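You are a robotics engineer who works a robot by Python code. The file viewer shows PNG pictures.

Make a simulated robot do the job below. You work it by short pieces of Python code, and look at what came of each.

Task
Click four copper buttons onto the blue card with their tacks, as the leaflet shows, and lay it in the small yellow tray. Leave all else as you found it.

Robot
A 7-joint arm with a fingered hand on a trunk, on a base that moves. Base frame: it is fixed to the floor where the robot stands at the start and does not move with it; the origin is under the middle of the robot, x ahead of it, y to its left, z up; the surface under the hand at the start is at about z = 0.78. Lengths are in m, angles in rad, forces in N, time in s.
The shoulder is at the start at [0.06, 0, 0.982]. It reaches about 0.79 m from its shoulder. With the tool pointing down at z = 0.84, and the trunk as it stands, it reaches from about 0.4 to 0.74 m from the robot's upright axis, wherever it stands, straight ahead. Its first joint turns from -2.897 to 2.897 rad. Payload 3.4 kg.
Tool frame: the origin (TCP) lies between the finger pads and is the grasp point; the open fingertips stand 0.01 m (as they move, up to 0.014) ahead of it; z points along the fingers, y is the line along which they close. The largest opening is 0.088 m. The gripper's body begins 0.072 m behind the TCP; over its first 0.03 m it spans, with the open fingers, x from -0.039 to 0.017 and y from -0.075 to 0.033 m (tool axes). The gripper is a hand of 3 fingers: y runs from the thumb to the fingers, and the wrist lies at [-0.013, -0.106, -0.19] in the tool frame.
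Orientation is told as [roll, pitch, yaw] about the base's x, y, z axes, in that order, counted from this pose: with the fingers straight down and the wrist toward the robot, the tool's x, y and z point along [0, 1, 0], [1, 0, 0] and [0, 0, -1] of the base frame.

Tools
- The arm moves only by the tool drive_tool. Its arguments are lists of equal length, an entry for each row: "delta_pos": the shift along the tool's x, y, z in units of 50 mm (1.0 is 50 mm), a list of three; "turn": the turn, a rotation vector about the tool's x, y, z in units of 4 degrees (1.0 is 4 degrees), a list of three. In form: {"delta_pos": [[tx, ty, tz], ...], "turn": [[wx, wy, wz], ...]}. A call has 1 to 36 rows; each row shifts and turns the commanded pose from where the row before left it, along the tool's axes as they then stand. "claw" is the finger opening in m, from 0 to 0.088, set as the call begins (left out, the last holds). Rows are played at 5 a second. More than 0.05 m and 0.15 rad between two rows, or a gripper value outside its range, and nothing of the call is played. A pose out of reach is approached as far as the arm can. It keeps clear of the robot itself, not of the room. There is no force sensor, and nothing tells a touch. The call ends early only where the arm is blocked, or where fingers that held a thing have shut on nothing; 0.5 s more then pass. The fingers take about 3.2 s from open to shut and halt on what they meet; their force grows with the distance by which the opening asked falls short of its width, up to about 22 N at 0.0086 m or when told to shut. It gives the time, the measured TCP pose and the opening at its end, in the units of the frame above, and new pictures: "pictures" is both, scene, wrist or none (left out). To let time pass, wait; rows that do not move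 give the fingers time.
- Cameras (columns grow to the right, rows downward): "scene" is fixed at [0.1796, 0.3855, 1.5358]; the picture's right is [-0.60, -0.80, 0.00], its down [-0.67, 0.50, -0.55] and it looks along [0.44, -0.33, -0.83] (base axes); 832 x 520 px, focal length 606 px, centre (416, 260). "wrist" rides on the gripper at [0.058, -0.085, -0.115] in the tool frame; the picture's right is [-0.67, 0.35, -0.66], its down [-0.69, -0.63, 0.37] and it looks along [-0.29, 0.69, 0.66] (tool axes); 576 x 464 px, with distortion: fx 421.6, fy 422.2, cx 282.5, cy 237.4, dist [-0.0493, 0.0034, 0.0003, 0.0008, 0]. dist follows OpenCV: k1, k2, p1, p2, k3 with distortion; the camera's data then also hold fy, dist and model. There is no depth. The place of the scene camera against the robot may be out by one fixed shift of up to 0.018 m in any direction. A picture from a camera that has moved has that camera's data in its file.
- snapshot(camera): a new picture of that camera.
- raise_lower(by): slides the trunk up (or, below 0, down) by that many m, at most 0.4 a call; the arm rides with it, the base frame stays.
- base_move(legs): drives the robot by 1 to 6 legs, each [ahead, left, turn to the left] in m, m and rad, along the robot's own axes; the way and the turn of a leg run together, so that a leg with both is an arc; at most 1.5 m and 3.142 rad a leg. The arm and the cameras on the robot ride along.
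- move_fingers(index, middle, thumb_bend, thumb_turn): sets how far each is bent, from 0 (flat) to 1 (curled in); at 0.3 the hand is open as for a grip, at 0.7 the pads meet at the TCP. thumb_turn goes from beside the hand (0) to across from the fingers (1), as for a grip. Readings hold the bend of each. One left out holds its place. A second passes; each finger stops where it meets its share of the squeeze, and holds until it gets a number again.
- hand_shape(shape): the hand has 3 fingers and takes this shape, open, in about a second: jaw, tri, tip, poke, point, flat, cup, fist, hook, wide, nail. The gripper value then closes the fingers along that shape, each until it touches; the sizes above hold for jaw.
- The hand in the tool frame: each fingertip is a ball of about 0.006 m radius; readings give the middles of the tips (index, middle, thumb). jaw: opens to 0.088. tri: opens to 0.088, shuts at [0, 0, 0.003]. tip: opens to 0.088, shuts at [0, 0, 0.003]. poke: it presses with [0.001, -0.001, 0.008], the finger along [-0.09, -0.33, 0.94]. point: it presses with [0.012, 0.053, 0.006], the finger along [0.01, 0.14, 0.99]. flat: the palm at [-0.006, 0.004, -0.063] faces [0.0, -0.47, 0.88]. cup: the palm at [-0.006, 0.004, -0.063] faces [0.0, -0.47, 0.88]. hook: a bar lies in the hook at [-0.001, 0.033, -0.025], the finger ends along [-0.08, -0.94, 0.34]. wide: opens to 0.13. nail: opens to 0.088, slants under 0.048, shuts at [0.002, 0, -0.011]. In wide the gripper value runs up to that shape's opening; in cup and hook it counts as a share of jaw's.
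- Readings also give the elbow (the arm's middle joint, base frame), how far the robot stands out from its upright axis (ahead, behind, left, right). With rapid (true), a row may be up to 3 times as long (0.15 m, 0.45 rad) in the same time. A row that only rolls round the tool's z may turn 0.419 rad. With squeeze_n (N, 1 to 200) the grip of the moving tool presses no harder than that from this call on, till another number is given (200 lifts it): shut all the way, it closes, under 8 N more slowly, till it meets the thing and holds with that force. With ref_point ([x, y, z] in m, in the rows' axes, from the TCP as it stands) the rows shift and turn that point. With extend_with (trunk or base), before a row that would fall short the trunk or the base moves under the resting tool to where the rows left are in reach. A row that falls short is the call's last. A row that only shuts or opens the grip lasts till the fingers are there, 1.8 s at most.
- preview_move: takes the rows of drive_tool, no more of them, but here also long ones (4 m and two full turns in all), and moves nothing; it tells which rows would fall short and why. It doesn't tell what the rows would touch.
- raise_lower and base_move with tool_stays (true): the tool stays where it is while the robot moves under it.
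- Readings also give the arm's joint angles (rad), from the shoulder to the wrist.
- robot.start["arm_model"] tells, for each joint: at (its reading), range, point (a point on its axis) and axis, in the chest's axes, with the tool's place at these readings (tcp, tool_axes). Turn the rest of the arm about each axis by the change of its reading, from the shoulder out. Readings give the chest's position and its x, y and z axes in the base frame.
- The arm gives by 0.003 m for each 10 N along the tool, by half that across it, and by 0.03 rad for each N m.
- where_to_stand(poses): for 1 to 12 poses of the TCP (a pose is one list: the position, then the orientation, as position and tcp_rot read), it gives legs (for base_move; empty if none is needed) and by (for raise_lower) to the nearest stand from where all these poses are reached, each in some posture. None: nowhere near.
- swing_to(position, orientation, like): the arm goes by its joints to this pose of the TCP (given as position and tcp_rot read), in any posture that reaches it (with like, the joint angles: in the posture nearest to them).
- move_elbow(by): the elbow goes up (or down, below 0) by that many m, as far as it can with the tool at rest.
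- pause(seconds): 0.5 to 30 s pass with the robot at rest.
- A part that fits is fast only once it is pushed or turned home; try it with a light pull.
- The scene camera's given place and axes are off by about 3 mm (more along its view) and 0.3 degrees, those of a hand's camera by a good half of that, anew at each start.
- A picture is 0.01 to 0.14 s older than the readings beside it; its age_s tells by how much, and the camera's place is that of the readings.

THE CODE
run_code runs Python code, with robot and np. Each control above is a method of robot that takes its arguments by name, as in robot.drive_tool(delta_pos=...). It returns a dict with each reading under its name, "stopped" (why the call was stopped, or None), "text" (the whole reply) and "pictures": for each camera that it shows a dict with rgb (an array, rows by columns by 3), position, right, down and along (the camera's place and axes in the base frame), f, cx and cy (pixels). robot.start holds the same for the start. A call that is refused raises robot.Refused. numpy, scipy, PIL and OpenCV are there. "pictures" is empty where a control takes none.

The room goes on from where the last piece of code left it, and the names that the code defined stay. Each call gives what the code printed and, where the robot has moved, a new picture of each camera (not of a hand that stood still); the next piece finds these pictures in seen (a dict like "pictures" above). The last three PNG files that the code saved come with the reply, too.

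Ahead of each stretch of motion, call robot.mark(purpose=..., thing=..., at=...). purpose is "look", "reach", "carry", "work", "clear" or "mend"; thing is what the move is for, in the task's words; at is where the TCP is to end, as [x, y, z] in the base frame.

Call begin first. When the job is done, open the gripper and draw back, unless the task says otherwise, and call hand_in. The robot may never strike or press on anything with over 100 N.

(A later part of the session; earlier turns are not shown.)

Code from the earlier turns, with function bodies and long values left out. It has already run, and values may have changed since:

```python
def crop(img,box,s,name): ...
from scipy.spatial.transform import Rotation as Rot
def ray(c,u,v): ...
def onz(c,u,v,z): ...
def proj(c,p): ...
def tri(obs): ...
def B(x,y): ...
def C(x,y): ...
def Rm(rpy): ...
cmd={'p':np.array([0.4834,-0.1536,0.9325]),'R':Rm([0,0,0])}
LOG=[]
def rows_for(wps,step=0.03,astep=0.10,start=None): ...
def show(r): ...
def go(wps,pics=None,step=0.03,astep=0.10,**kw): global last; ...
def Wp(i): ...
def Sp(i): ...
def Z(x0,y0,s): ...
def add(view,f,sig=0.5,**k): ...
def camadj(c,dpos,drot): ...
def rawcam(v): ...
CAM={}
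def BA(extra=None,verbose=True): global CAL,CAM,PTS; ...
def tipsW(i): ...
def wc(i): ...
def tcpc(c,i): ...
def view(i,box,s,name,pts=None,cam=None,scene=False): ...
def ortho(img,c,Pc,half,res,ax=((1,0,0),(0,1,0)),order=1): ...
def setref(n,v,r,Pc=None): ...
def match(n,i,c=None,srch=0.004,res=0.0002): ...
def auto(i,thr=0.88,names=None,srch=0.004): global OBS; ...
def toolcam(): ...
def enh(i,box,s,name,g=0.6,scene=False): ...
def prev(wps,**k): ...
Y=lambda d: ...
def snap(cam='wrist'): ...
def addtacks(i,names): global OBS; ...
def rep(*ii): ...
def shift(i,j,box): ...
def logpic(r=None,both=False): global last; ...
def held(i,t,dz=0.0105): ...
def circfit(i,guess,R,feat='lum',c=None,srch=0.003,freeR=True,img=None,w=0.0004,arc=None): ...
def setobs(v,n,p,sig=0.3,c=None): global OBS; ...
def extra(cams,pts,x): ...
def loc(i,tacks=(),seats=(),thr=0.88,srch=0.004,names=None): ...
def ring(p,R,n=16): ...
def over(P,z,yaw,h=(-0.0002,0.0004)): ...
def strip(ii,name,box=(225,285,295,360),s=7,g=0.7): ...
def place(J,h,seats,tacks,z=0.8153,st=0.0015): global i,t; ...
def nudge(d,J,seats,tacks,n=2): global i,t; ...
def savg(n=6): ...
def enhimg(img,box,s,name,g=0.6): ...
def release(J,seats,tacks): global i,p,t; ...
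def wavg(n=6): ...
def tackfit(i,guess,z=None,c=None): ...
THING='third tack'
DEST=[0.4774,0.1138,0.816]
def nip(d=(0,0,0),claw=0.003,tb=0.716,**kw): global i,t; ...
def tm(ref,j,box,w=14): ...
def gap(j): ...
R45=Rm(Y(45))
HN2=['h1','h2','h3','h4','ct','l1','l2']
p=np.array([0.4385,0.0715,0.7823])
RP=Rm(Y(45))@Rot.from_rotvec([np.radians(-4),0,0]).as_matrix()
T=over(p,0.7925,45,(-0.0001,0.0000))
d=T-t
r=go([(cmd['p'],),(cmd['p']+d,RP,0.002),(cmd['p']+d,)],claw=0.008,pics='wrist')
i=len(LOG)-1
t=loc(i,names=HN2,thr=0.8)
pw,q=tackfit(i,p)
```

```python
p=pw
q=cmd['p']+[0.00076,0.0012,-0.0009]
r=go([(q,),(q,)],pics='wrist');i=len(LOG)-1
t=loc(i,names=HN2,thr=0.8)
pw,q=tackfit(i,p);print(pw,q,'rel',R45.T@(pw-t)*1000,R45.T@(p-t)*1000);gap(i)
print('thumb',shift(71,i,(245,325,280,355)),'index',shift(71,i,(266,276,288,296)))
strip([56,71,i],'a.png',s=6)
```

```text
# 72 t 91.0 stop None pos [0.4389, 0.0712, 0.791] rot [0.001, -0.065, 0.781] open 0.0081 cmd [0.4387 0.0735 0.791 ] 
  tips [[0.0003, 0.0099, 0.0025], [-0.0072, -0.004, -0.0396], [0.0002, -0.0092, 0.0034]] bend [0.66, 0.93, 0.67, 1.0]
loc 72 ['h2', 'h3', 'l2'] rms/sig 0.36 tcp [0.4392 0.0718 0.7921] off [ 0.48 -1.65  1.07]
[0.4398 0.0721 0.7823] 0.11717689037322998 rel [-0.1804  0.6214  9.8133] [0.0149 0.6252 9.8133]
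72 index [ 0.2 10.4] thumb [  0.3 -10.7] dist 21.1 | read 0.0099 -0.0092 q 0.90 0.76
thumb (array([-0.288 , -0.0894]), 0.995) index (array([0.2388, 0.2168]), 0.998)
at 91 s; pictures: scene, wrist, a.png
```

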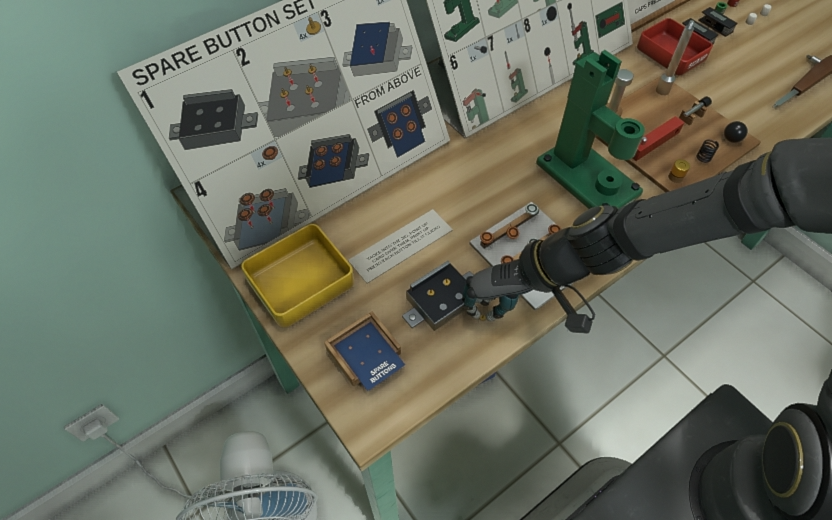

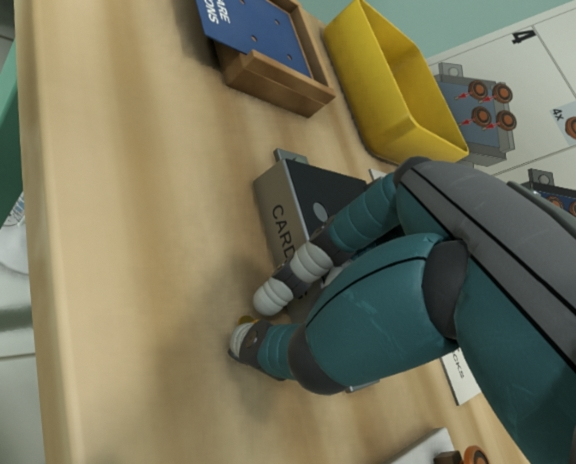

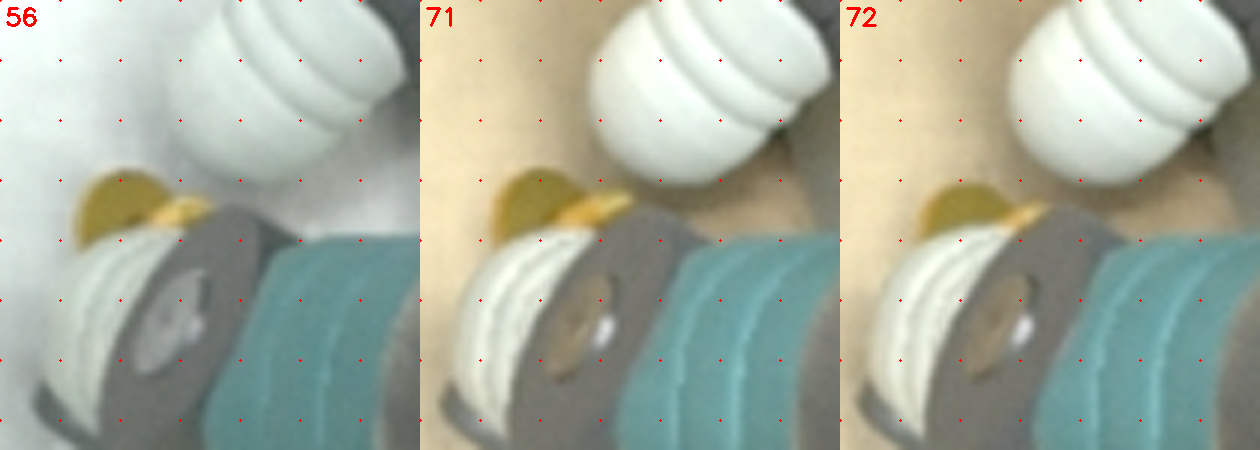

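```python
go([(cmd['p'],)]*2,claw=0.002,pics='wrist');i=len(LOG)-1;gap(i)
t=loc(i,names=HN2,thr=0.8)
strip([57,72,i],'a.png',s=6)
```

```text
# 73 t 92.1 stop None pos [0.439, 0.0712, 0.7909] rot [-0.001, -0.065, 0.781] open 0.0051 cmd [0.4387 0.0735 0.791 ] 
  tips [[0.001, 0.0057, 0.0029], [-0.0073, -0.0032, -0.0465], [-0.0009, -0.0056, 0.001]] bend [0.7, 0.97, 0.68, 1.0]
73 index [0.8 7. ] thumb [ 0.  -4.6] dist 11.6 | read 0.0057 -0.0056 q 0.91 0.77
loc 73 ['h2', 'h3', 'l2'] rms/sig 0.25 tcp [0.4395 0.0716 0.7921] off [ 0.73 -1.88  1.09]
at 92 s; pictures: scene, wrist, a.png
```

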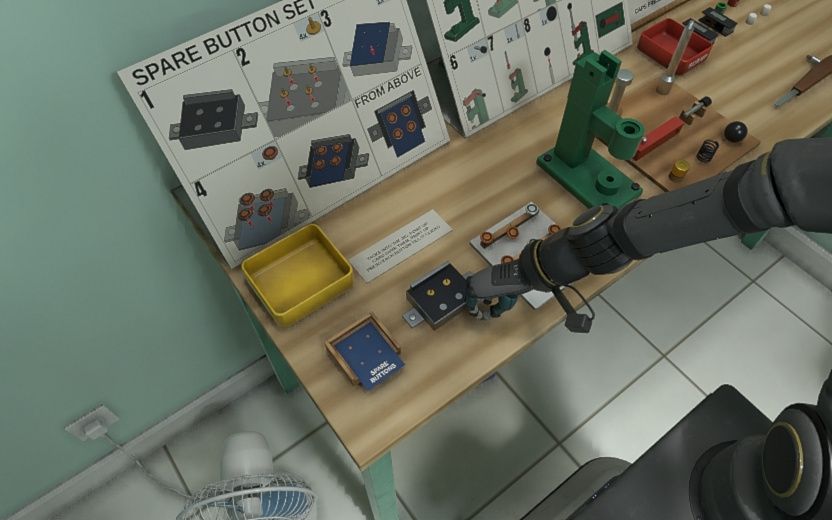

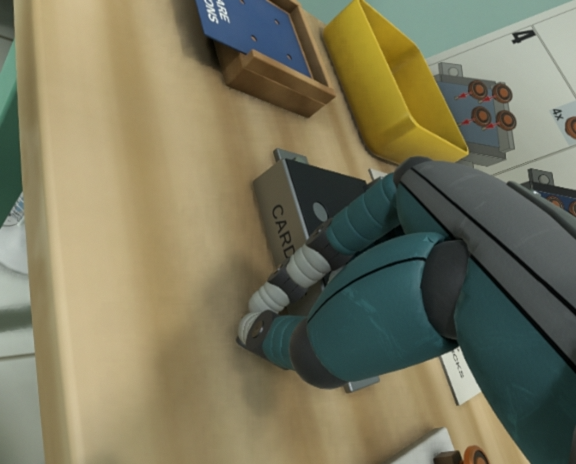

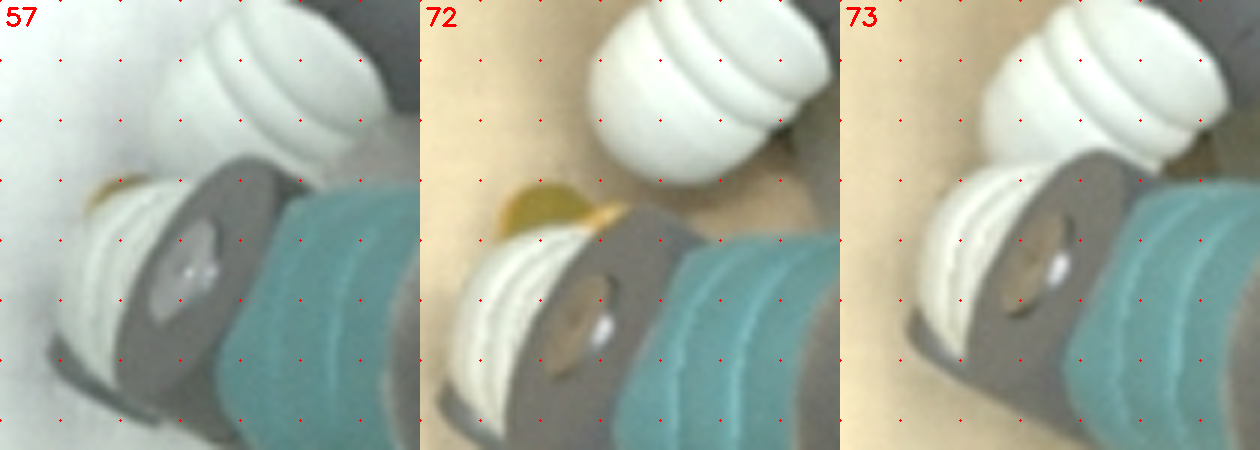

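```python
im=savg();enhimg(im,(460,285,510,335),18,'c.png',1.0)
enhimg(wavg(),(200,280,340,400),7,'a.png',0.8)
```

```text
at 92 s; pictures: c.png, a.png
```

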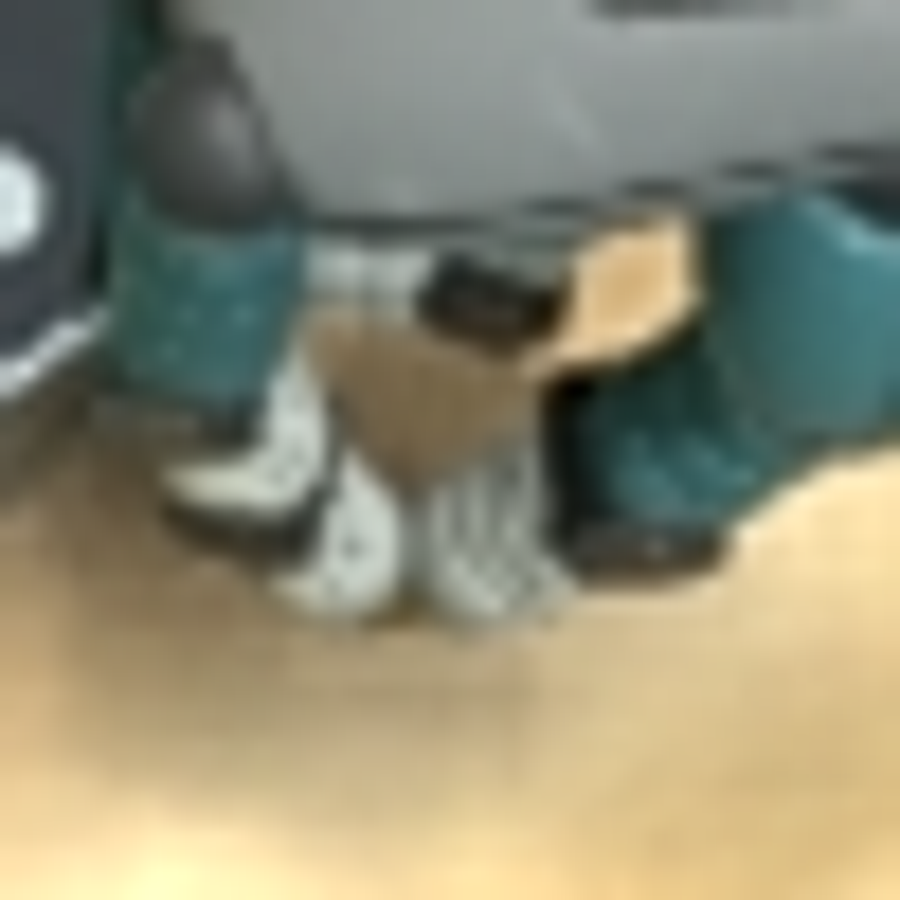

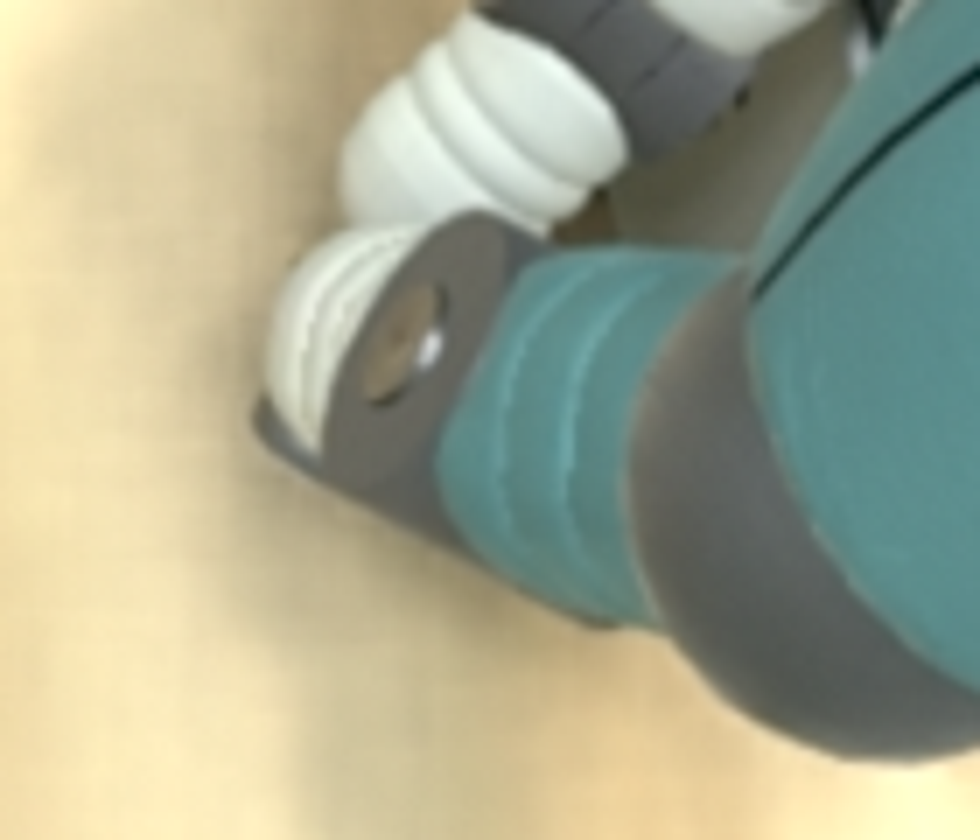

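```python
robot.mark(purpose='carry',thing=THING,at=DEST)
go([(cmd['p'],)]*2,squeeze_n=1,pics='wrist');i0=len(LOG)-1;gap(i0)
go([(cmd['p']+[0,0,0.004],)],step=0.002,pics='both');i=len(LOG)-1
t=loc(i,names=HN2,thr=0.8);gap(i)
strip([73,i0,i],'a.png',s=6)
enh(i,(460,285,510,335),16,'c.png',scene=True,g=1)
```

```text
# 74 t 93.0 stop None pos [0.4389, 0.0712, 0.7909] rot [0.001, -0.065, 0.781] open 0.0002 cmd [0.4387 0.0735 0.791 ] 
  tips [[0.001, 0.0057, 0.0029], [-0.0074, -0.0027, -0.0434], [0.0, -0.0059, 0.0025]] bend [0.69, 0.96, 0.7, 1.0]
74 index [0.7 5.2] thumb [ 0.2 -6.2] dist 11.4 | read 0.0057 -0.0059 q 0.92 0.73
# 75 t 93.9 stop None pos [0.4389, 0.0727, 0.7946] rot [0.001, -0.065, 0.781] open 0.0025 cmd [0.4387 0.0735 0.795 ] 
  tips [[0.001, 0.0077, 0.0031], [-0.0067, -0.0034, -0.0404], [0.0005, -0.0071, 0.0016]] bend [0.69, 0.93, 0.69, 1.0]
loc 75 ['h2', 'h3', 'l2'] rms/sig 0.17 tcp [0.4385 0.0725 0.7959] off [-0.2  -0.95  0.82]
75 index [0.7 6.3] thumb [-0.4 -7.3] dist 13.7 | read 0.0077 -0.0071 q 0.93 0.81
at 94 s; pictures: scene, wrist, a.png, c.png
```

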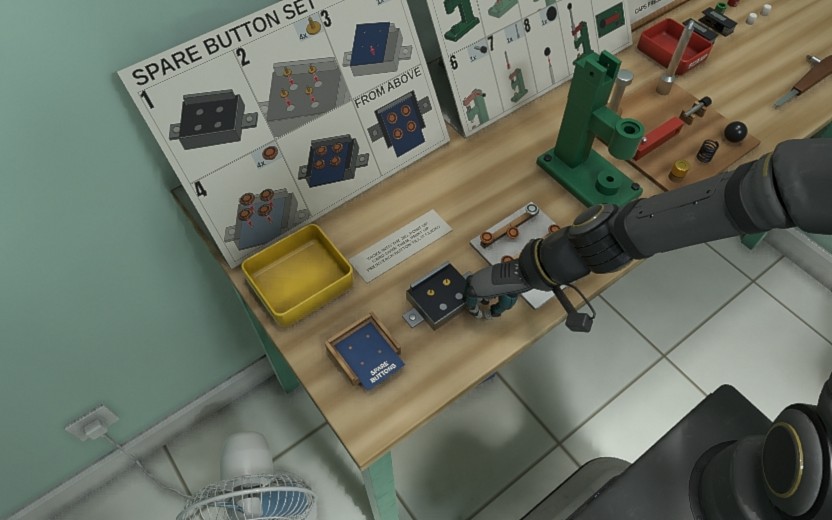

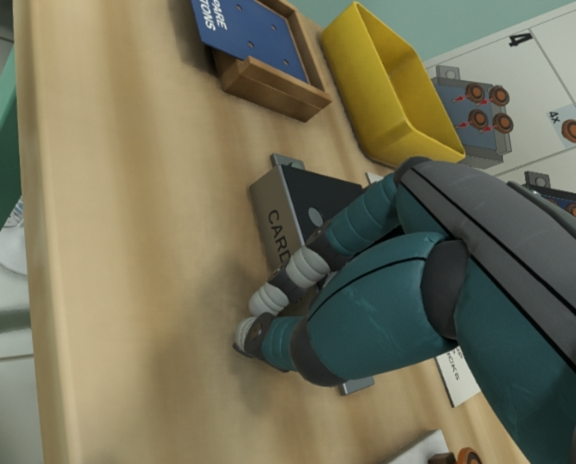

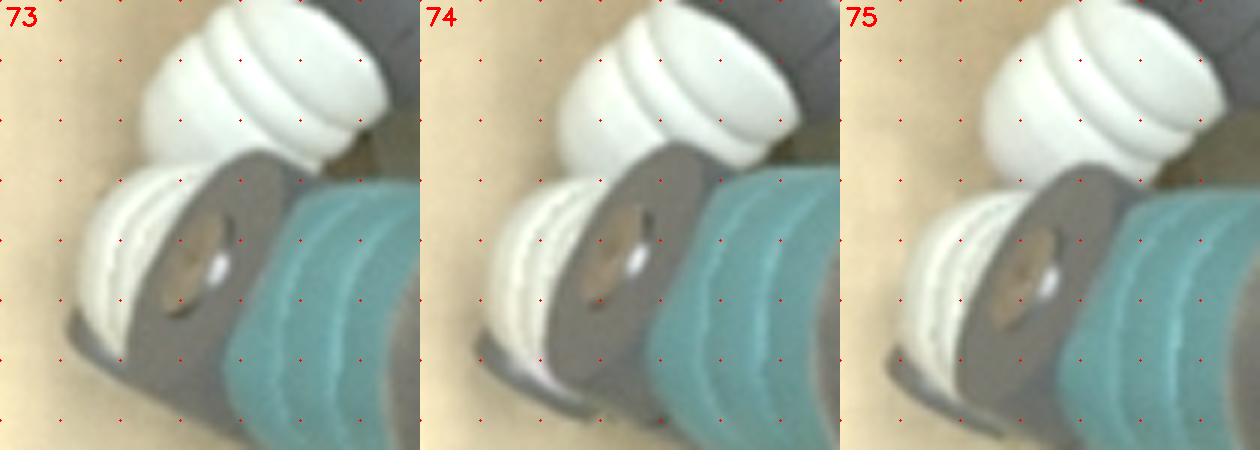

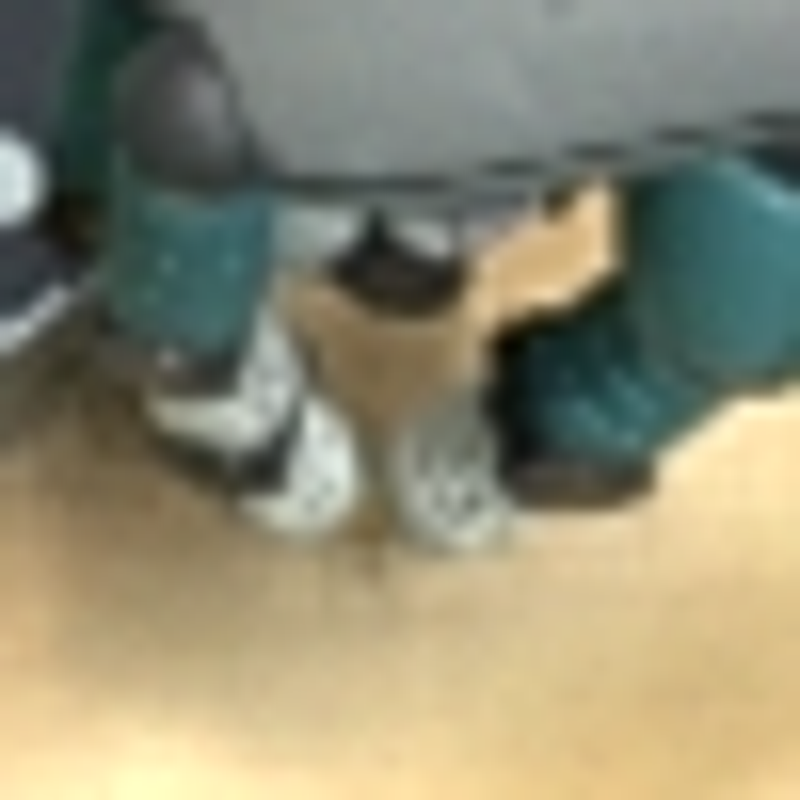

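```python
robot.mark(purpose='mend',thing='third tack',at=[0.441,0.069,0.792])
go([(cmd['p']+[0.001,-0.001,0.004],),(cmd['p']+[0.003,-0.003,0.007],)],squeeze_n=2)
r=robot.move_fingers(thumb_bend=0.700);i=logpic(r);gap(i)
t=loc(i,names=HN2,thr=0.8)
pw,q=tackfit(i,np.array([0.442,0.070,0.7823]));print(pw,q,'rel',R45.T@(pw-t)*1000)
strip([15,60,i],'a.png',box=(210,285,280,360),s=6)
```

```text
# 76 t 94.6 stop None pos [0.4412, 0.0693, 0.8016] rot [0.001, -0.068, 0.782] open 0.0028 cmd [0.4417 0.0705 0.802 ] 
  tips [[0.001, 0.0077, 0.0031], [-0.0067, -0.0034, -0.0404], [-0.0003, -0.0078, 0.0017]] bend [0.69, 0.93, 0.69, 1.0]
# 77 t 95.5 stop None pos [0.4412, 0.0694, 0.8015] rot [0.0, -0.067, 0.783] open 0.0001 cmd [0.4417 0.0705 0.802 ] 
  tips [[0.001, 0.0077, 0.0031], [-0.0067, -0.0034, -0.0404], [0.0001, -0.0066, 0.0024]] bend [0.69, 0.93, 0.7, 1.0]
77 index [0.6 6.5] thumb [-0.6 -6.9] dist 13.5 | read 0.0077 -0.0066 q 0.88 0.66
loc 77 ['h1', 'h2', 'h3', 'ct', 'l1', 'l2'] rms/sig 0.66 tcp [0.4419 0.0699 0.8028] off [ 0.18 -0.63  0.8 ]
[0.4424 0.0706 0.7823] 0.20662516355514526 rel [ 0.2063  0.844  20.5405]
at 96 s; pictures: scene, wrist, a.png
```

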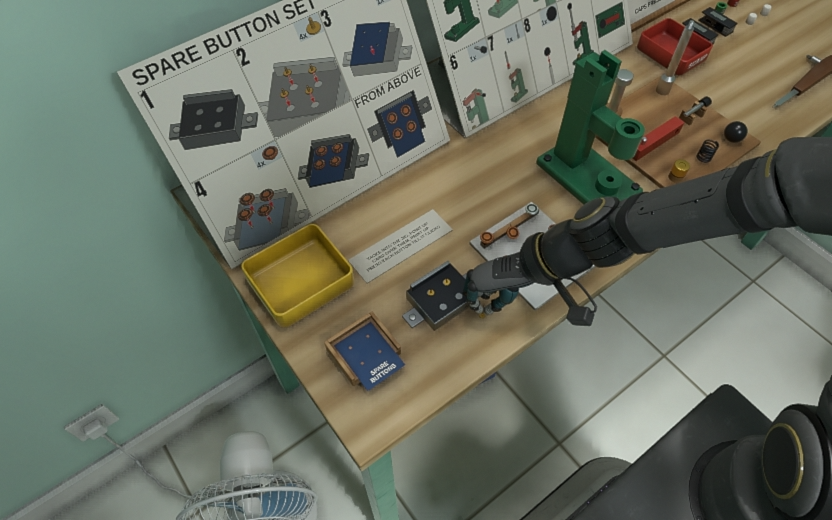

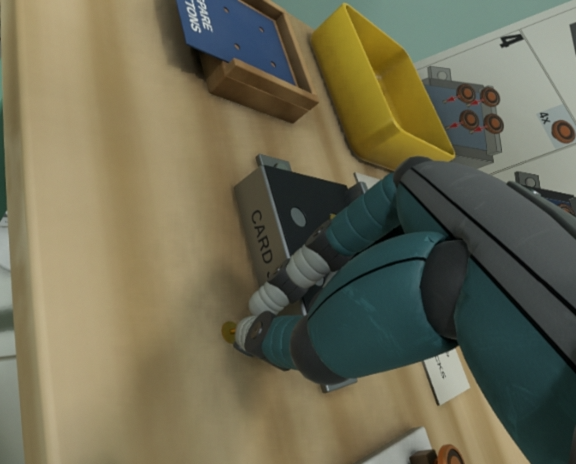

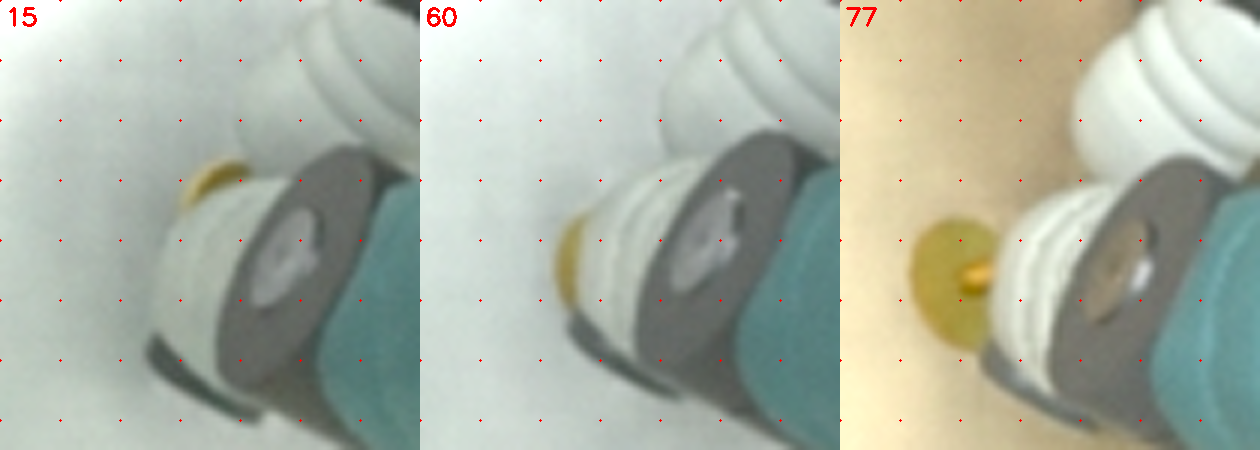

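```python
p=pw
r=robot.move_fingers(thumb_bend=0.707)
T=over(p,0.7963,45,(0.0003,0.0004));d=T-t;print(d)
r=go([(cmd['p']+d,None,0.003)],pics='wrist');i=len(LOG)-1;gap(i)
t=loc(i,names=HN2,thr=0.8)
pw,q=tackfit(i,p);print(pw,q,'rel',R45.T@(pw-t)*1000,R45.T@(p-t)*1000)
strip([15,62,i],'a.png',s=6)
```

```text
[ 0.0004  0.0002 -0.0065]
# 78 t 97.4 stop None pos [0.443, 0.0701, 0.7958] rot [0.0, -0.066, 0.784] open 0.0001 cmd [0.4421 0.0707 0.7955] 
  tips [[0.001, 0.0077, 0.0031], [-0.0067, -0.0034, -0.0404], [0.0001, -0.0066, 0.0024]] bend [0.69, 0.93, 0.7, 1.0]
78 index [0.7 6.5] thumb [-0.1 -6.9] dist 13.4 | read 0.0077 -0.0066 q 0.91 0.76
loc 78 ['h1', 'h2', 'h3', 'l2'] rms/sig 0.37 tcp [0.443  0.0711 0.7967] off [0.84 0.32 1.16]
[0.4425 0.0706 0.7823] 0.11787622421979904 rel [-0.0264 -0.6765 14.3634] [ 0.0928 -0.7455 14.3634]
at 97 s; pictures: scene, wrist, a.png
```

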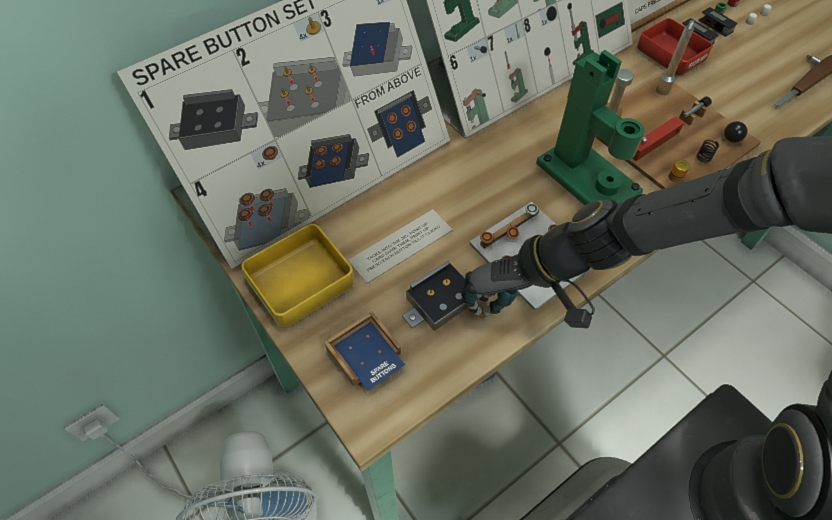

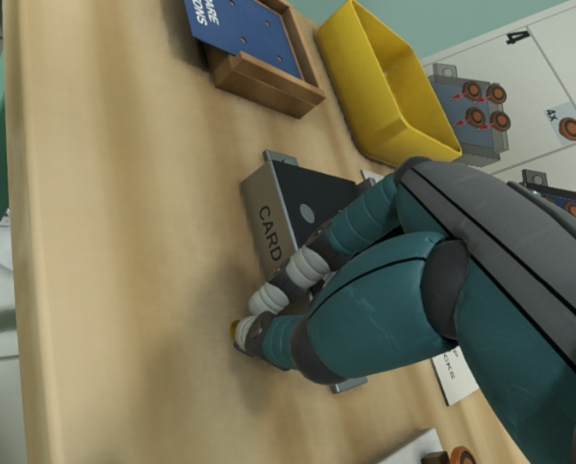

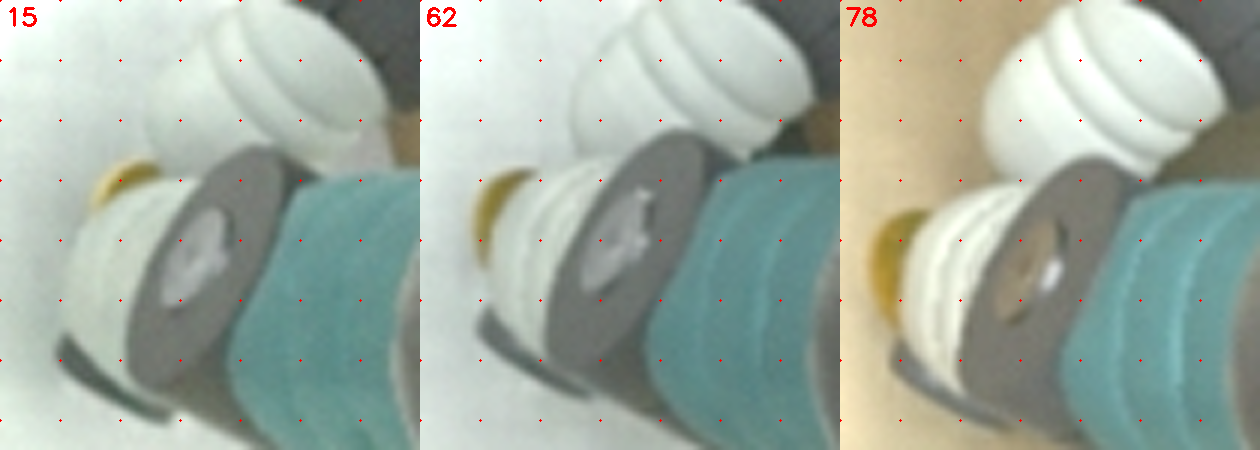

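```python
r=robot.move_fingers(thumb_bend=0.712)
T=over(p,0.7958,45,(0.0003,0.0004));d=T-t;print(d)
r=go([(cmd['p']+d,)]*2,pics='wrist');i=len(LOG)-1;gap(i)
t=loc(i,names=HN2,thr=0.8)
pw,q=tackfit(i,p);print(pw,q,'rel',R45.T@(pw-t)*1000,R45.T@(p-t)*1000)
strip([15,62,i],'a.png',s=6)
```

```text
[-0.0007 -0.001  -0.0009]
# 79 t 98.9 stop None pos [0.4419, 0.0692, 0.7957] rot [-0.002, -0.067, 0.782] open 0.0001 cmd [0.4414 0.0698 0.7946] 
  tips [[0.001, 0.0077, 0.0031], [-0.0067, -0.0034, -0.0404], [-0.0002, -0.0054, 0.0029]] bend [0.68, 0.93, 0.71, 1.0]
79 index [0.7 6.6] thumb [ 0.  -5.4] dist 12.0 | read 0.0077 -0.0054 q 0.92 0.76
loc 79 ['h1', 'h2', 'h3', 'l2'] rms/sig 0.56 tcp [0.4421 0.0692 0.7959] off [ 0.68 -0.59  1.29]
[0.4428 0.0708 0.7823] 0.08241542428731918 rel [ 0.6258  1.5917 13.6248] [ 0.8296  1.1551 13.6248]
at 99 s; pictures: scene, wrist, a.png
```

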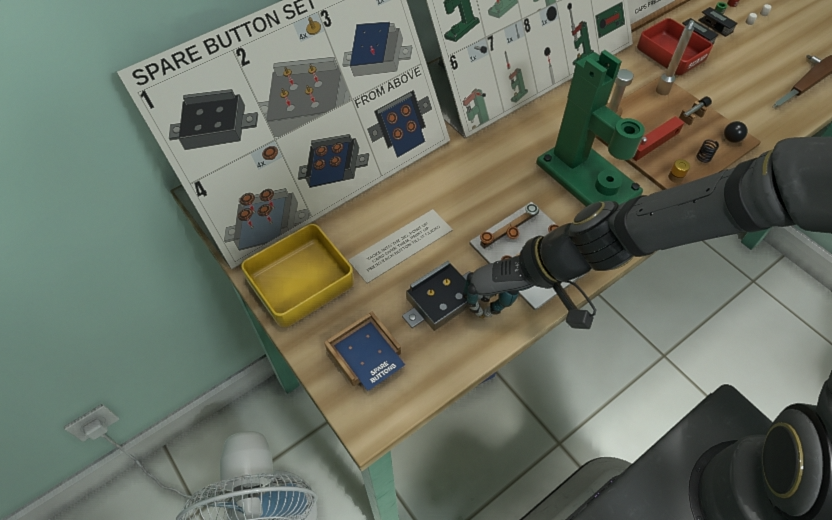

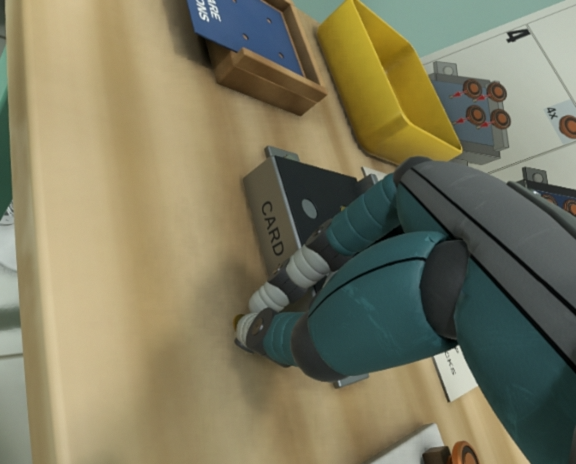

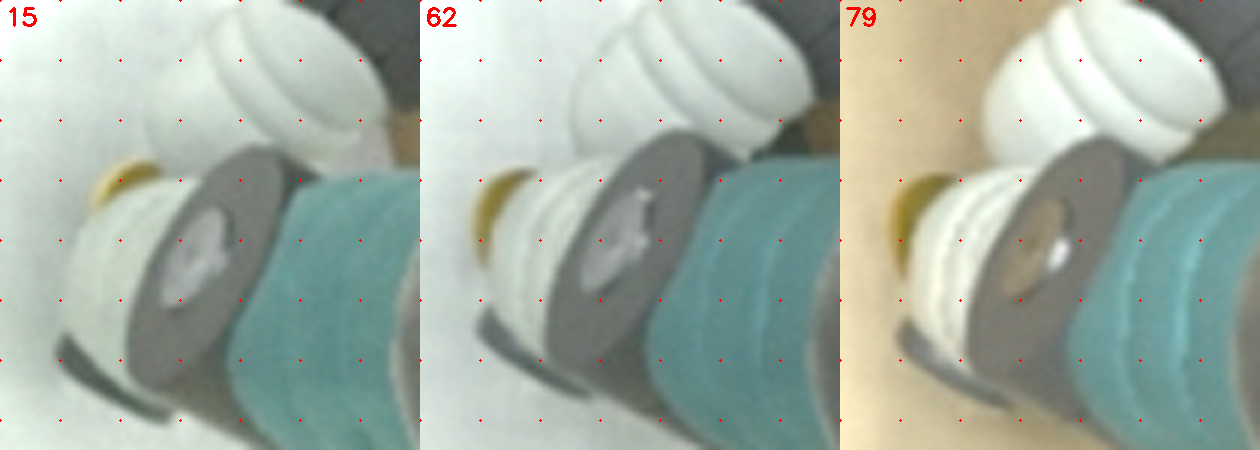

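```python
r=go([(cmd['p']+[-0.0001,0.0002,-0.0037],)],step=0.0015,pics='wrist');i0=len(LOG)-1;gap(i0)
t=loc(i0,names=HN2,thr=0.8);print('rel',R45.T@(p-t)*1000)
robot.mark(purpose='carry',thing=THING,at=[0.4773,0.0858,0.8155])
go([(cmd['p']+[0,0,0.004],)],step=0.002,pics='both');i=len(LOG)-1
t=loc(i,names=HN2,thr=0.8);gap(i)
strip([79,i0,i],'a.png',s=6)
enh(i,(460,285,510,335),16,'c.png',scene=True,g=1)
```

```text
# 80 t 99.8 stop None pos [0.4409, 0.0697, 0.7907] rot [-0.002, -0.067, 0.782] open 0.0001 cmd [0.4413 0.07   0.7909] 
  tips [[0.001, 0.0077, 0.0031], [-0.0067, -0.0034, -0.0404], [-0.0002, -0.0054, 0.0029]] bend [0.68, 0.93, 0.71, 1.0]
80 index [0.9 6.7] thumb [ 0.1 -5.8] dist 12.5 | read 0.0077 -0.0054 q 0.91 0.74
loc 80 ['h2', 'h3', 'l2'] rms/sig 0.5 tcp [0.4418 0.0696 0.7927] off [ 0.42 -0.34  1.73]
rel [ 0.2595  1.0984 10.3675]
# 81 t 100.6 stop None pos [0.442, 0.0685, 0.7946] rot [-0.001, -0.066, 0.785] open 0.0001 cmd [0.4413 0.07   0.7949] 
  tips [[0.001, 0.0077, 0.0031], [-0.0067, -0.0034, -0.0404], [-0.0002, -0.0054, 0.0029]] bend [0.68, 0.93, 0.71, 1.0]
loc 81 ['h1', 'h2', 'h3', 'l2'] rms/sig 0.33 tcp [0.442  0.0697 0.7952] off [ 0.61 -0.28  0.3 ]
81 index [0.9 6.6] thumb [-0.2 -5.3] dist 12.0 | read 0.0077 -0.0054 q 0.92 0.78
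at 101 s; pictures: scene, wrist, a.png, c.png
```

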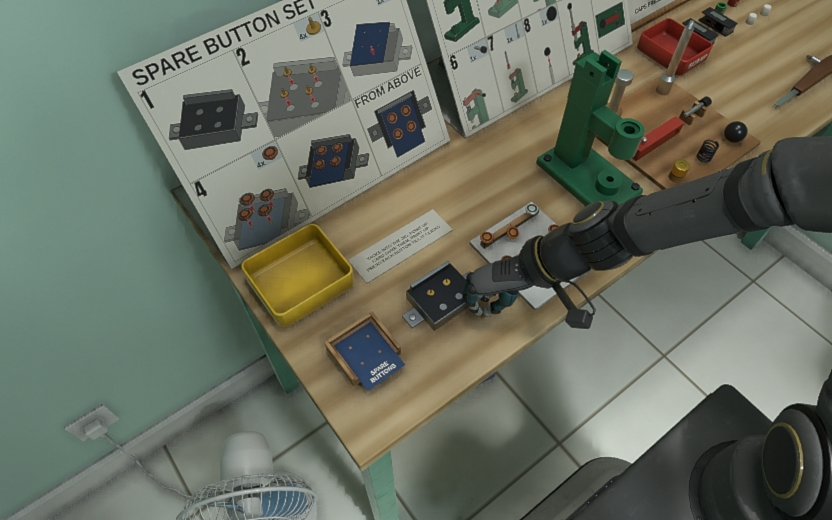

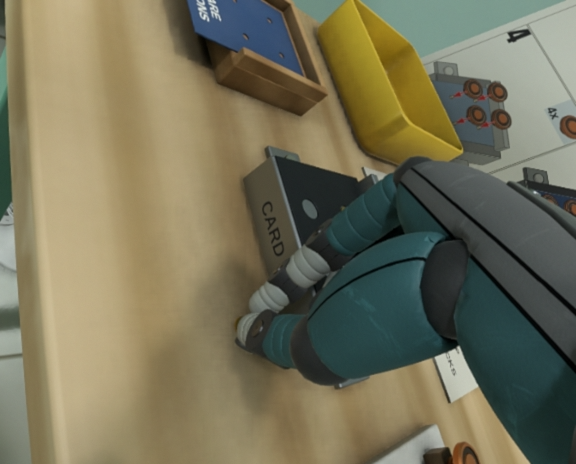

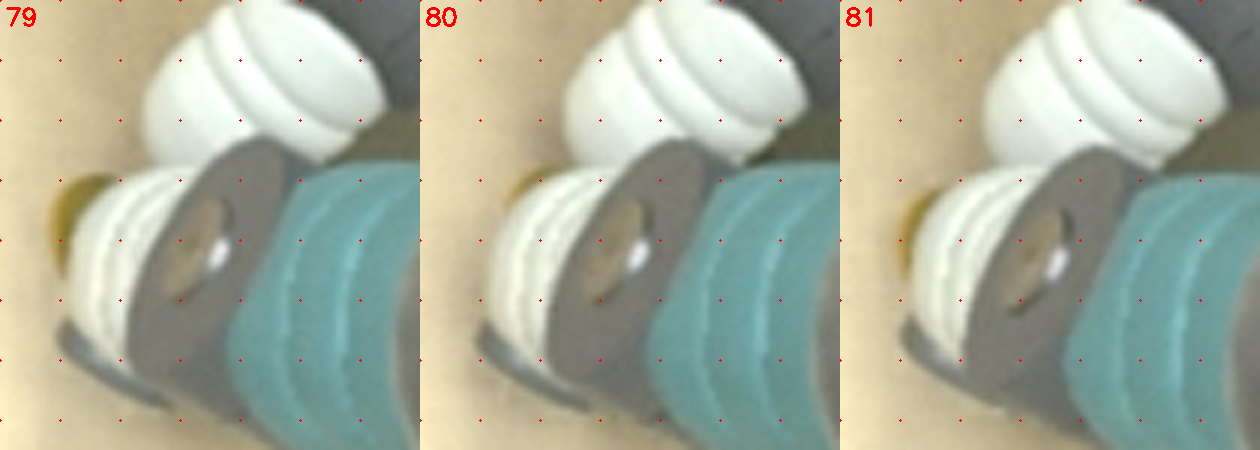

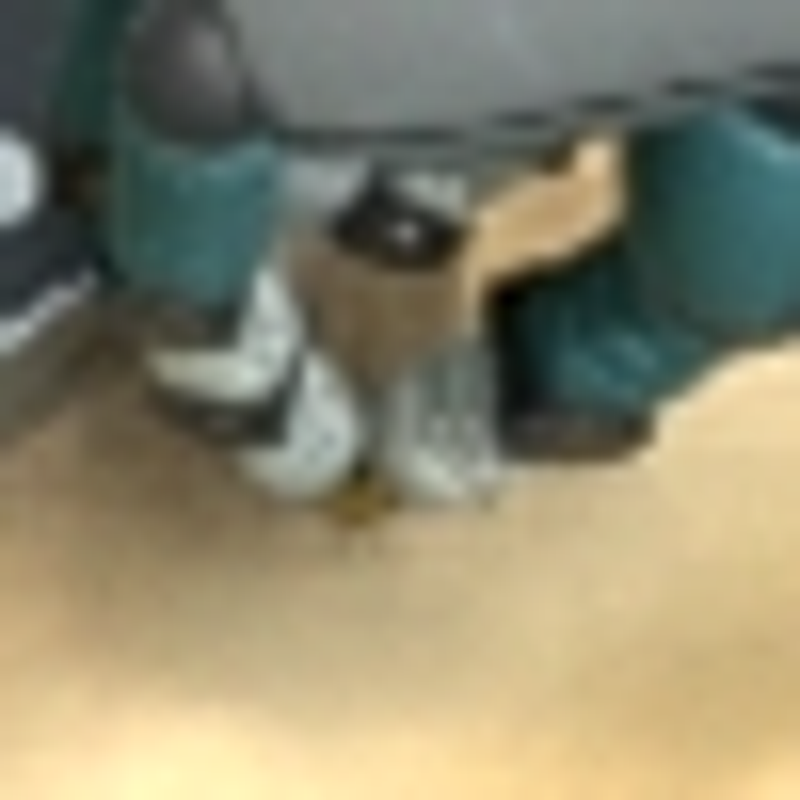

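```python
p0=onz(CAM[77],*proj(CAM[77],p),0.7817)
pw,q=tackfit(i,p0);pw79,_=tackfit(79,p0);print(p0,pw,pw79,q)
p=p0+(pw-pw79)*0.8
T=over(p,0.7950,45,(0.0002,0.0009));d=T-t;print(d)
robot.mark(purpose='mend',thing='third tack',at=[T[0],T[1],0.791])
r=go([(cmd['p']+d,)]*2,pics='wrist');i=len(LOG)-1
t=loc(i,names=HN2,thr=0.8);e=R45.T@(p-t)*1000;print('rel',e,R45.T@(tackfit(i,p)[0]-t)*1000)
i0=i
if abs(e[0]-0.2)<0.6 and abs(e[1]-0.9)<1:
    r=go([(cmd['p']+[0,0,0.7903-t[2]],)],step=0.0015,pics='wrist');i=len(LOG)-1;gap(i)
    t=loc(i,names=HN2,thr=0.8);print('rel',R45.T@(p-t)*1000)
strip([63,i0,i],'a.png',s=6)
```

```text
[0.4428 0.0707 0.7817] [0.4433 0.0702 0.7817] [0.4433 0.0709 0.7817] 0.04386575520038605
[ 0.0004 -0.0003 -0.0002]
# 82 t 101.1 stop None pos [0.442, 0.0684, 0.7946] rot [0.0, -0.066, 0.782] open 0.0001 cmd [0.4417 0.0696 0.7947] 
  tips [[0.001, 0.0077, 0.0031], [-0.0067, -0.0034, -0.0404], [-0.0001, -0.0044, 0.0014]] bend [0.68, 0.93, 0.71, 1.0]
loc 82 ['h1', 'h2', 'h3', 'l2'] rms/sig 0.27 tcp [0.4419 0.0694 0.7952] off [ 0.24 -0.19  0.47]
rel [-0.1247  1.0986 13.4761] [-0.3999  1.4424 13.4761]
# 83 t 102.2 stop None pos [0.4424, 0.0694, 0.7913] rot [0.0, -0.069, 0.781] open 0.0001 cmd [0.4417 0.0696 0.7898] 
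  tips [[0.001, 0.0077, 0.0031], [-0.0067, -0.0034, -0.0404], [-0.0001, -0.0044, 0.0014]] bend [0.68, 0.93, 0.71, 1.0]
83 index [0.9 6.9] thumb [ 0.2 -5. ] dist 12.0 | read 0.0077 -0.0044 q 0.91 0.72
loc 83 ['h2', 'h3', 'l2'] rms/sig 0.27 tcp [0.4426 0.0698 0.7916] off [0.94 0.18 1.78]
rel [0.1066 0.3375 9.9083]
at 102 s; pictures: scene, wrist, a.png
```

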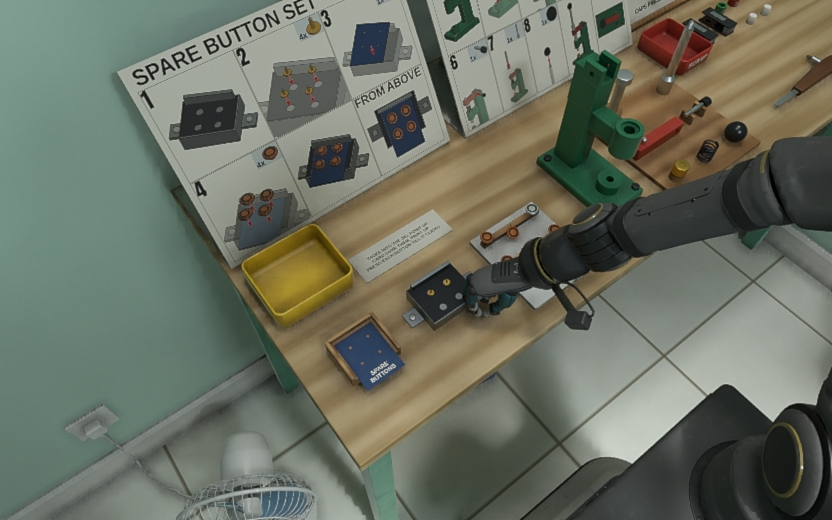

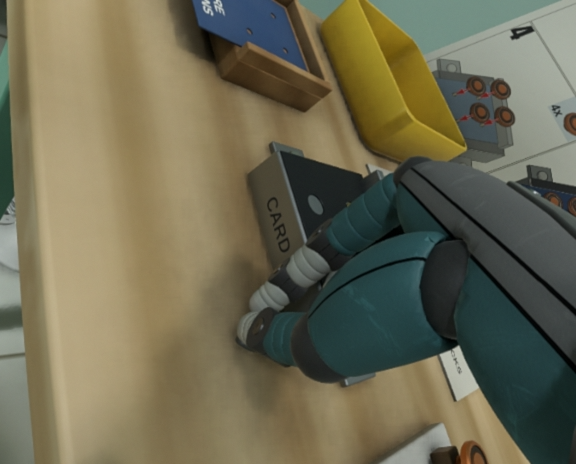

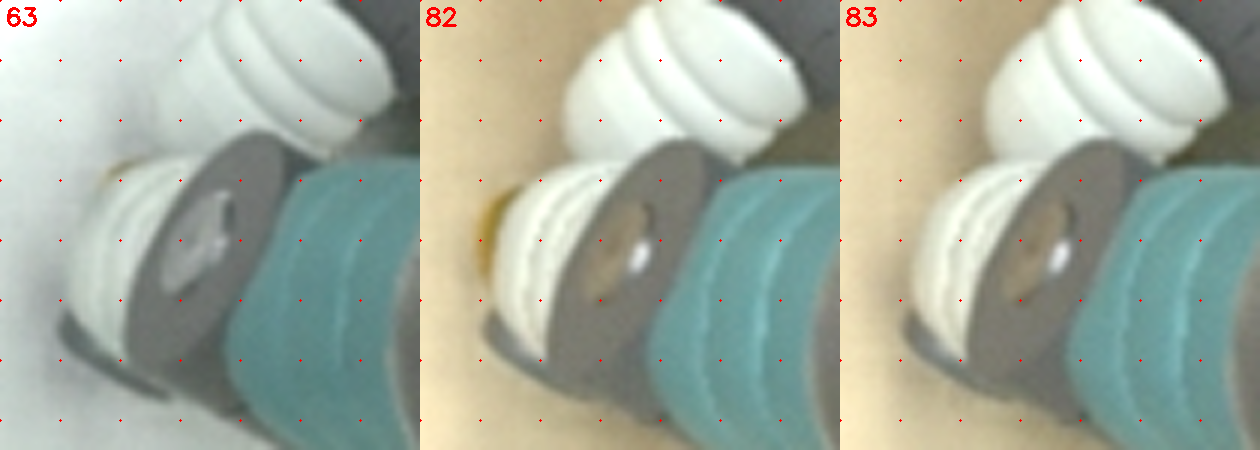

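```python
robot.mark(purpose='carry',thing=THING,at=[0.4773,0.0858,0.8155])
go([(cmd['p']+[0,0,0.007],)],step=0.0025,pics='both',squeeze_n=10);i=len(LOG)-1
t=loc(i,names=HN2,thr=0.8);gap(i);print(tackfit(i,p))
strip([82,83,i],'a.png',s=6)
enh(i,(460,285,510,335),16,'c.png',scene=True,g=1)
```

```text
# 84 t 103.4 stop None pos [0.4422, 0.0681, 0.796] rot [0.0, -0.067, 0.782] open 0.0001 cmd [0.4417 0.0696 0.7968] 
  tips [[0.001, 0.0077, 0.0031], [-0.0067, -0.0034, -0.0404], [-0.0001, -0.0044, 0.0014]] bend [0.68, 0.93, 0.71, 1.0]
loc 84 ['h1', 'h2', 'h3', 'l2'] rms/sig 0.53 tcp [0.4427 0.0691 0.7979] off [ 1.04 -0.56  1.08]
84 index [0.9 6.7] thumb [-0.3 -4.4] dist 11.2 | read 0.0077 -0.0044 q 0.92 0.64
(array([0.4448, 0.0702, 0.7817]), np.float64(0.10851749032735825))
at 103 s; pictures: scene, wrist, a.png, c.png
```

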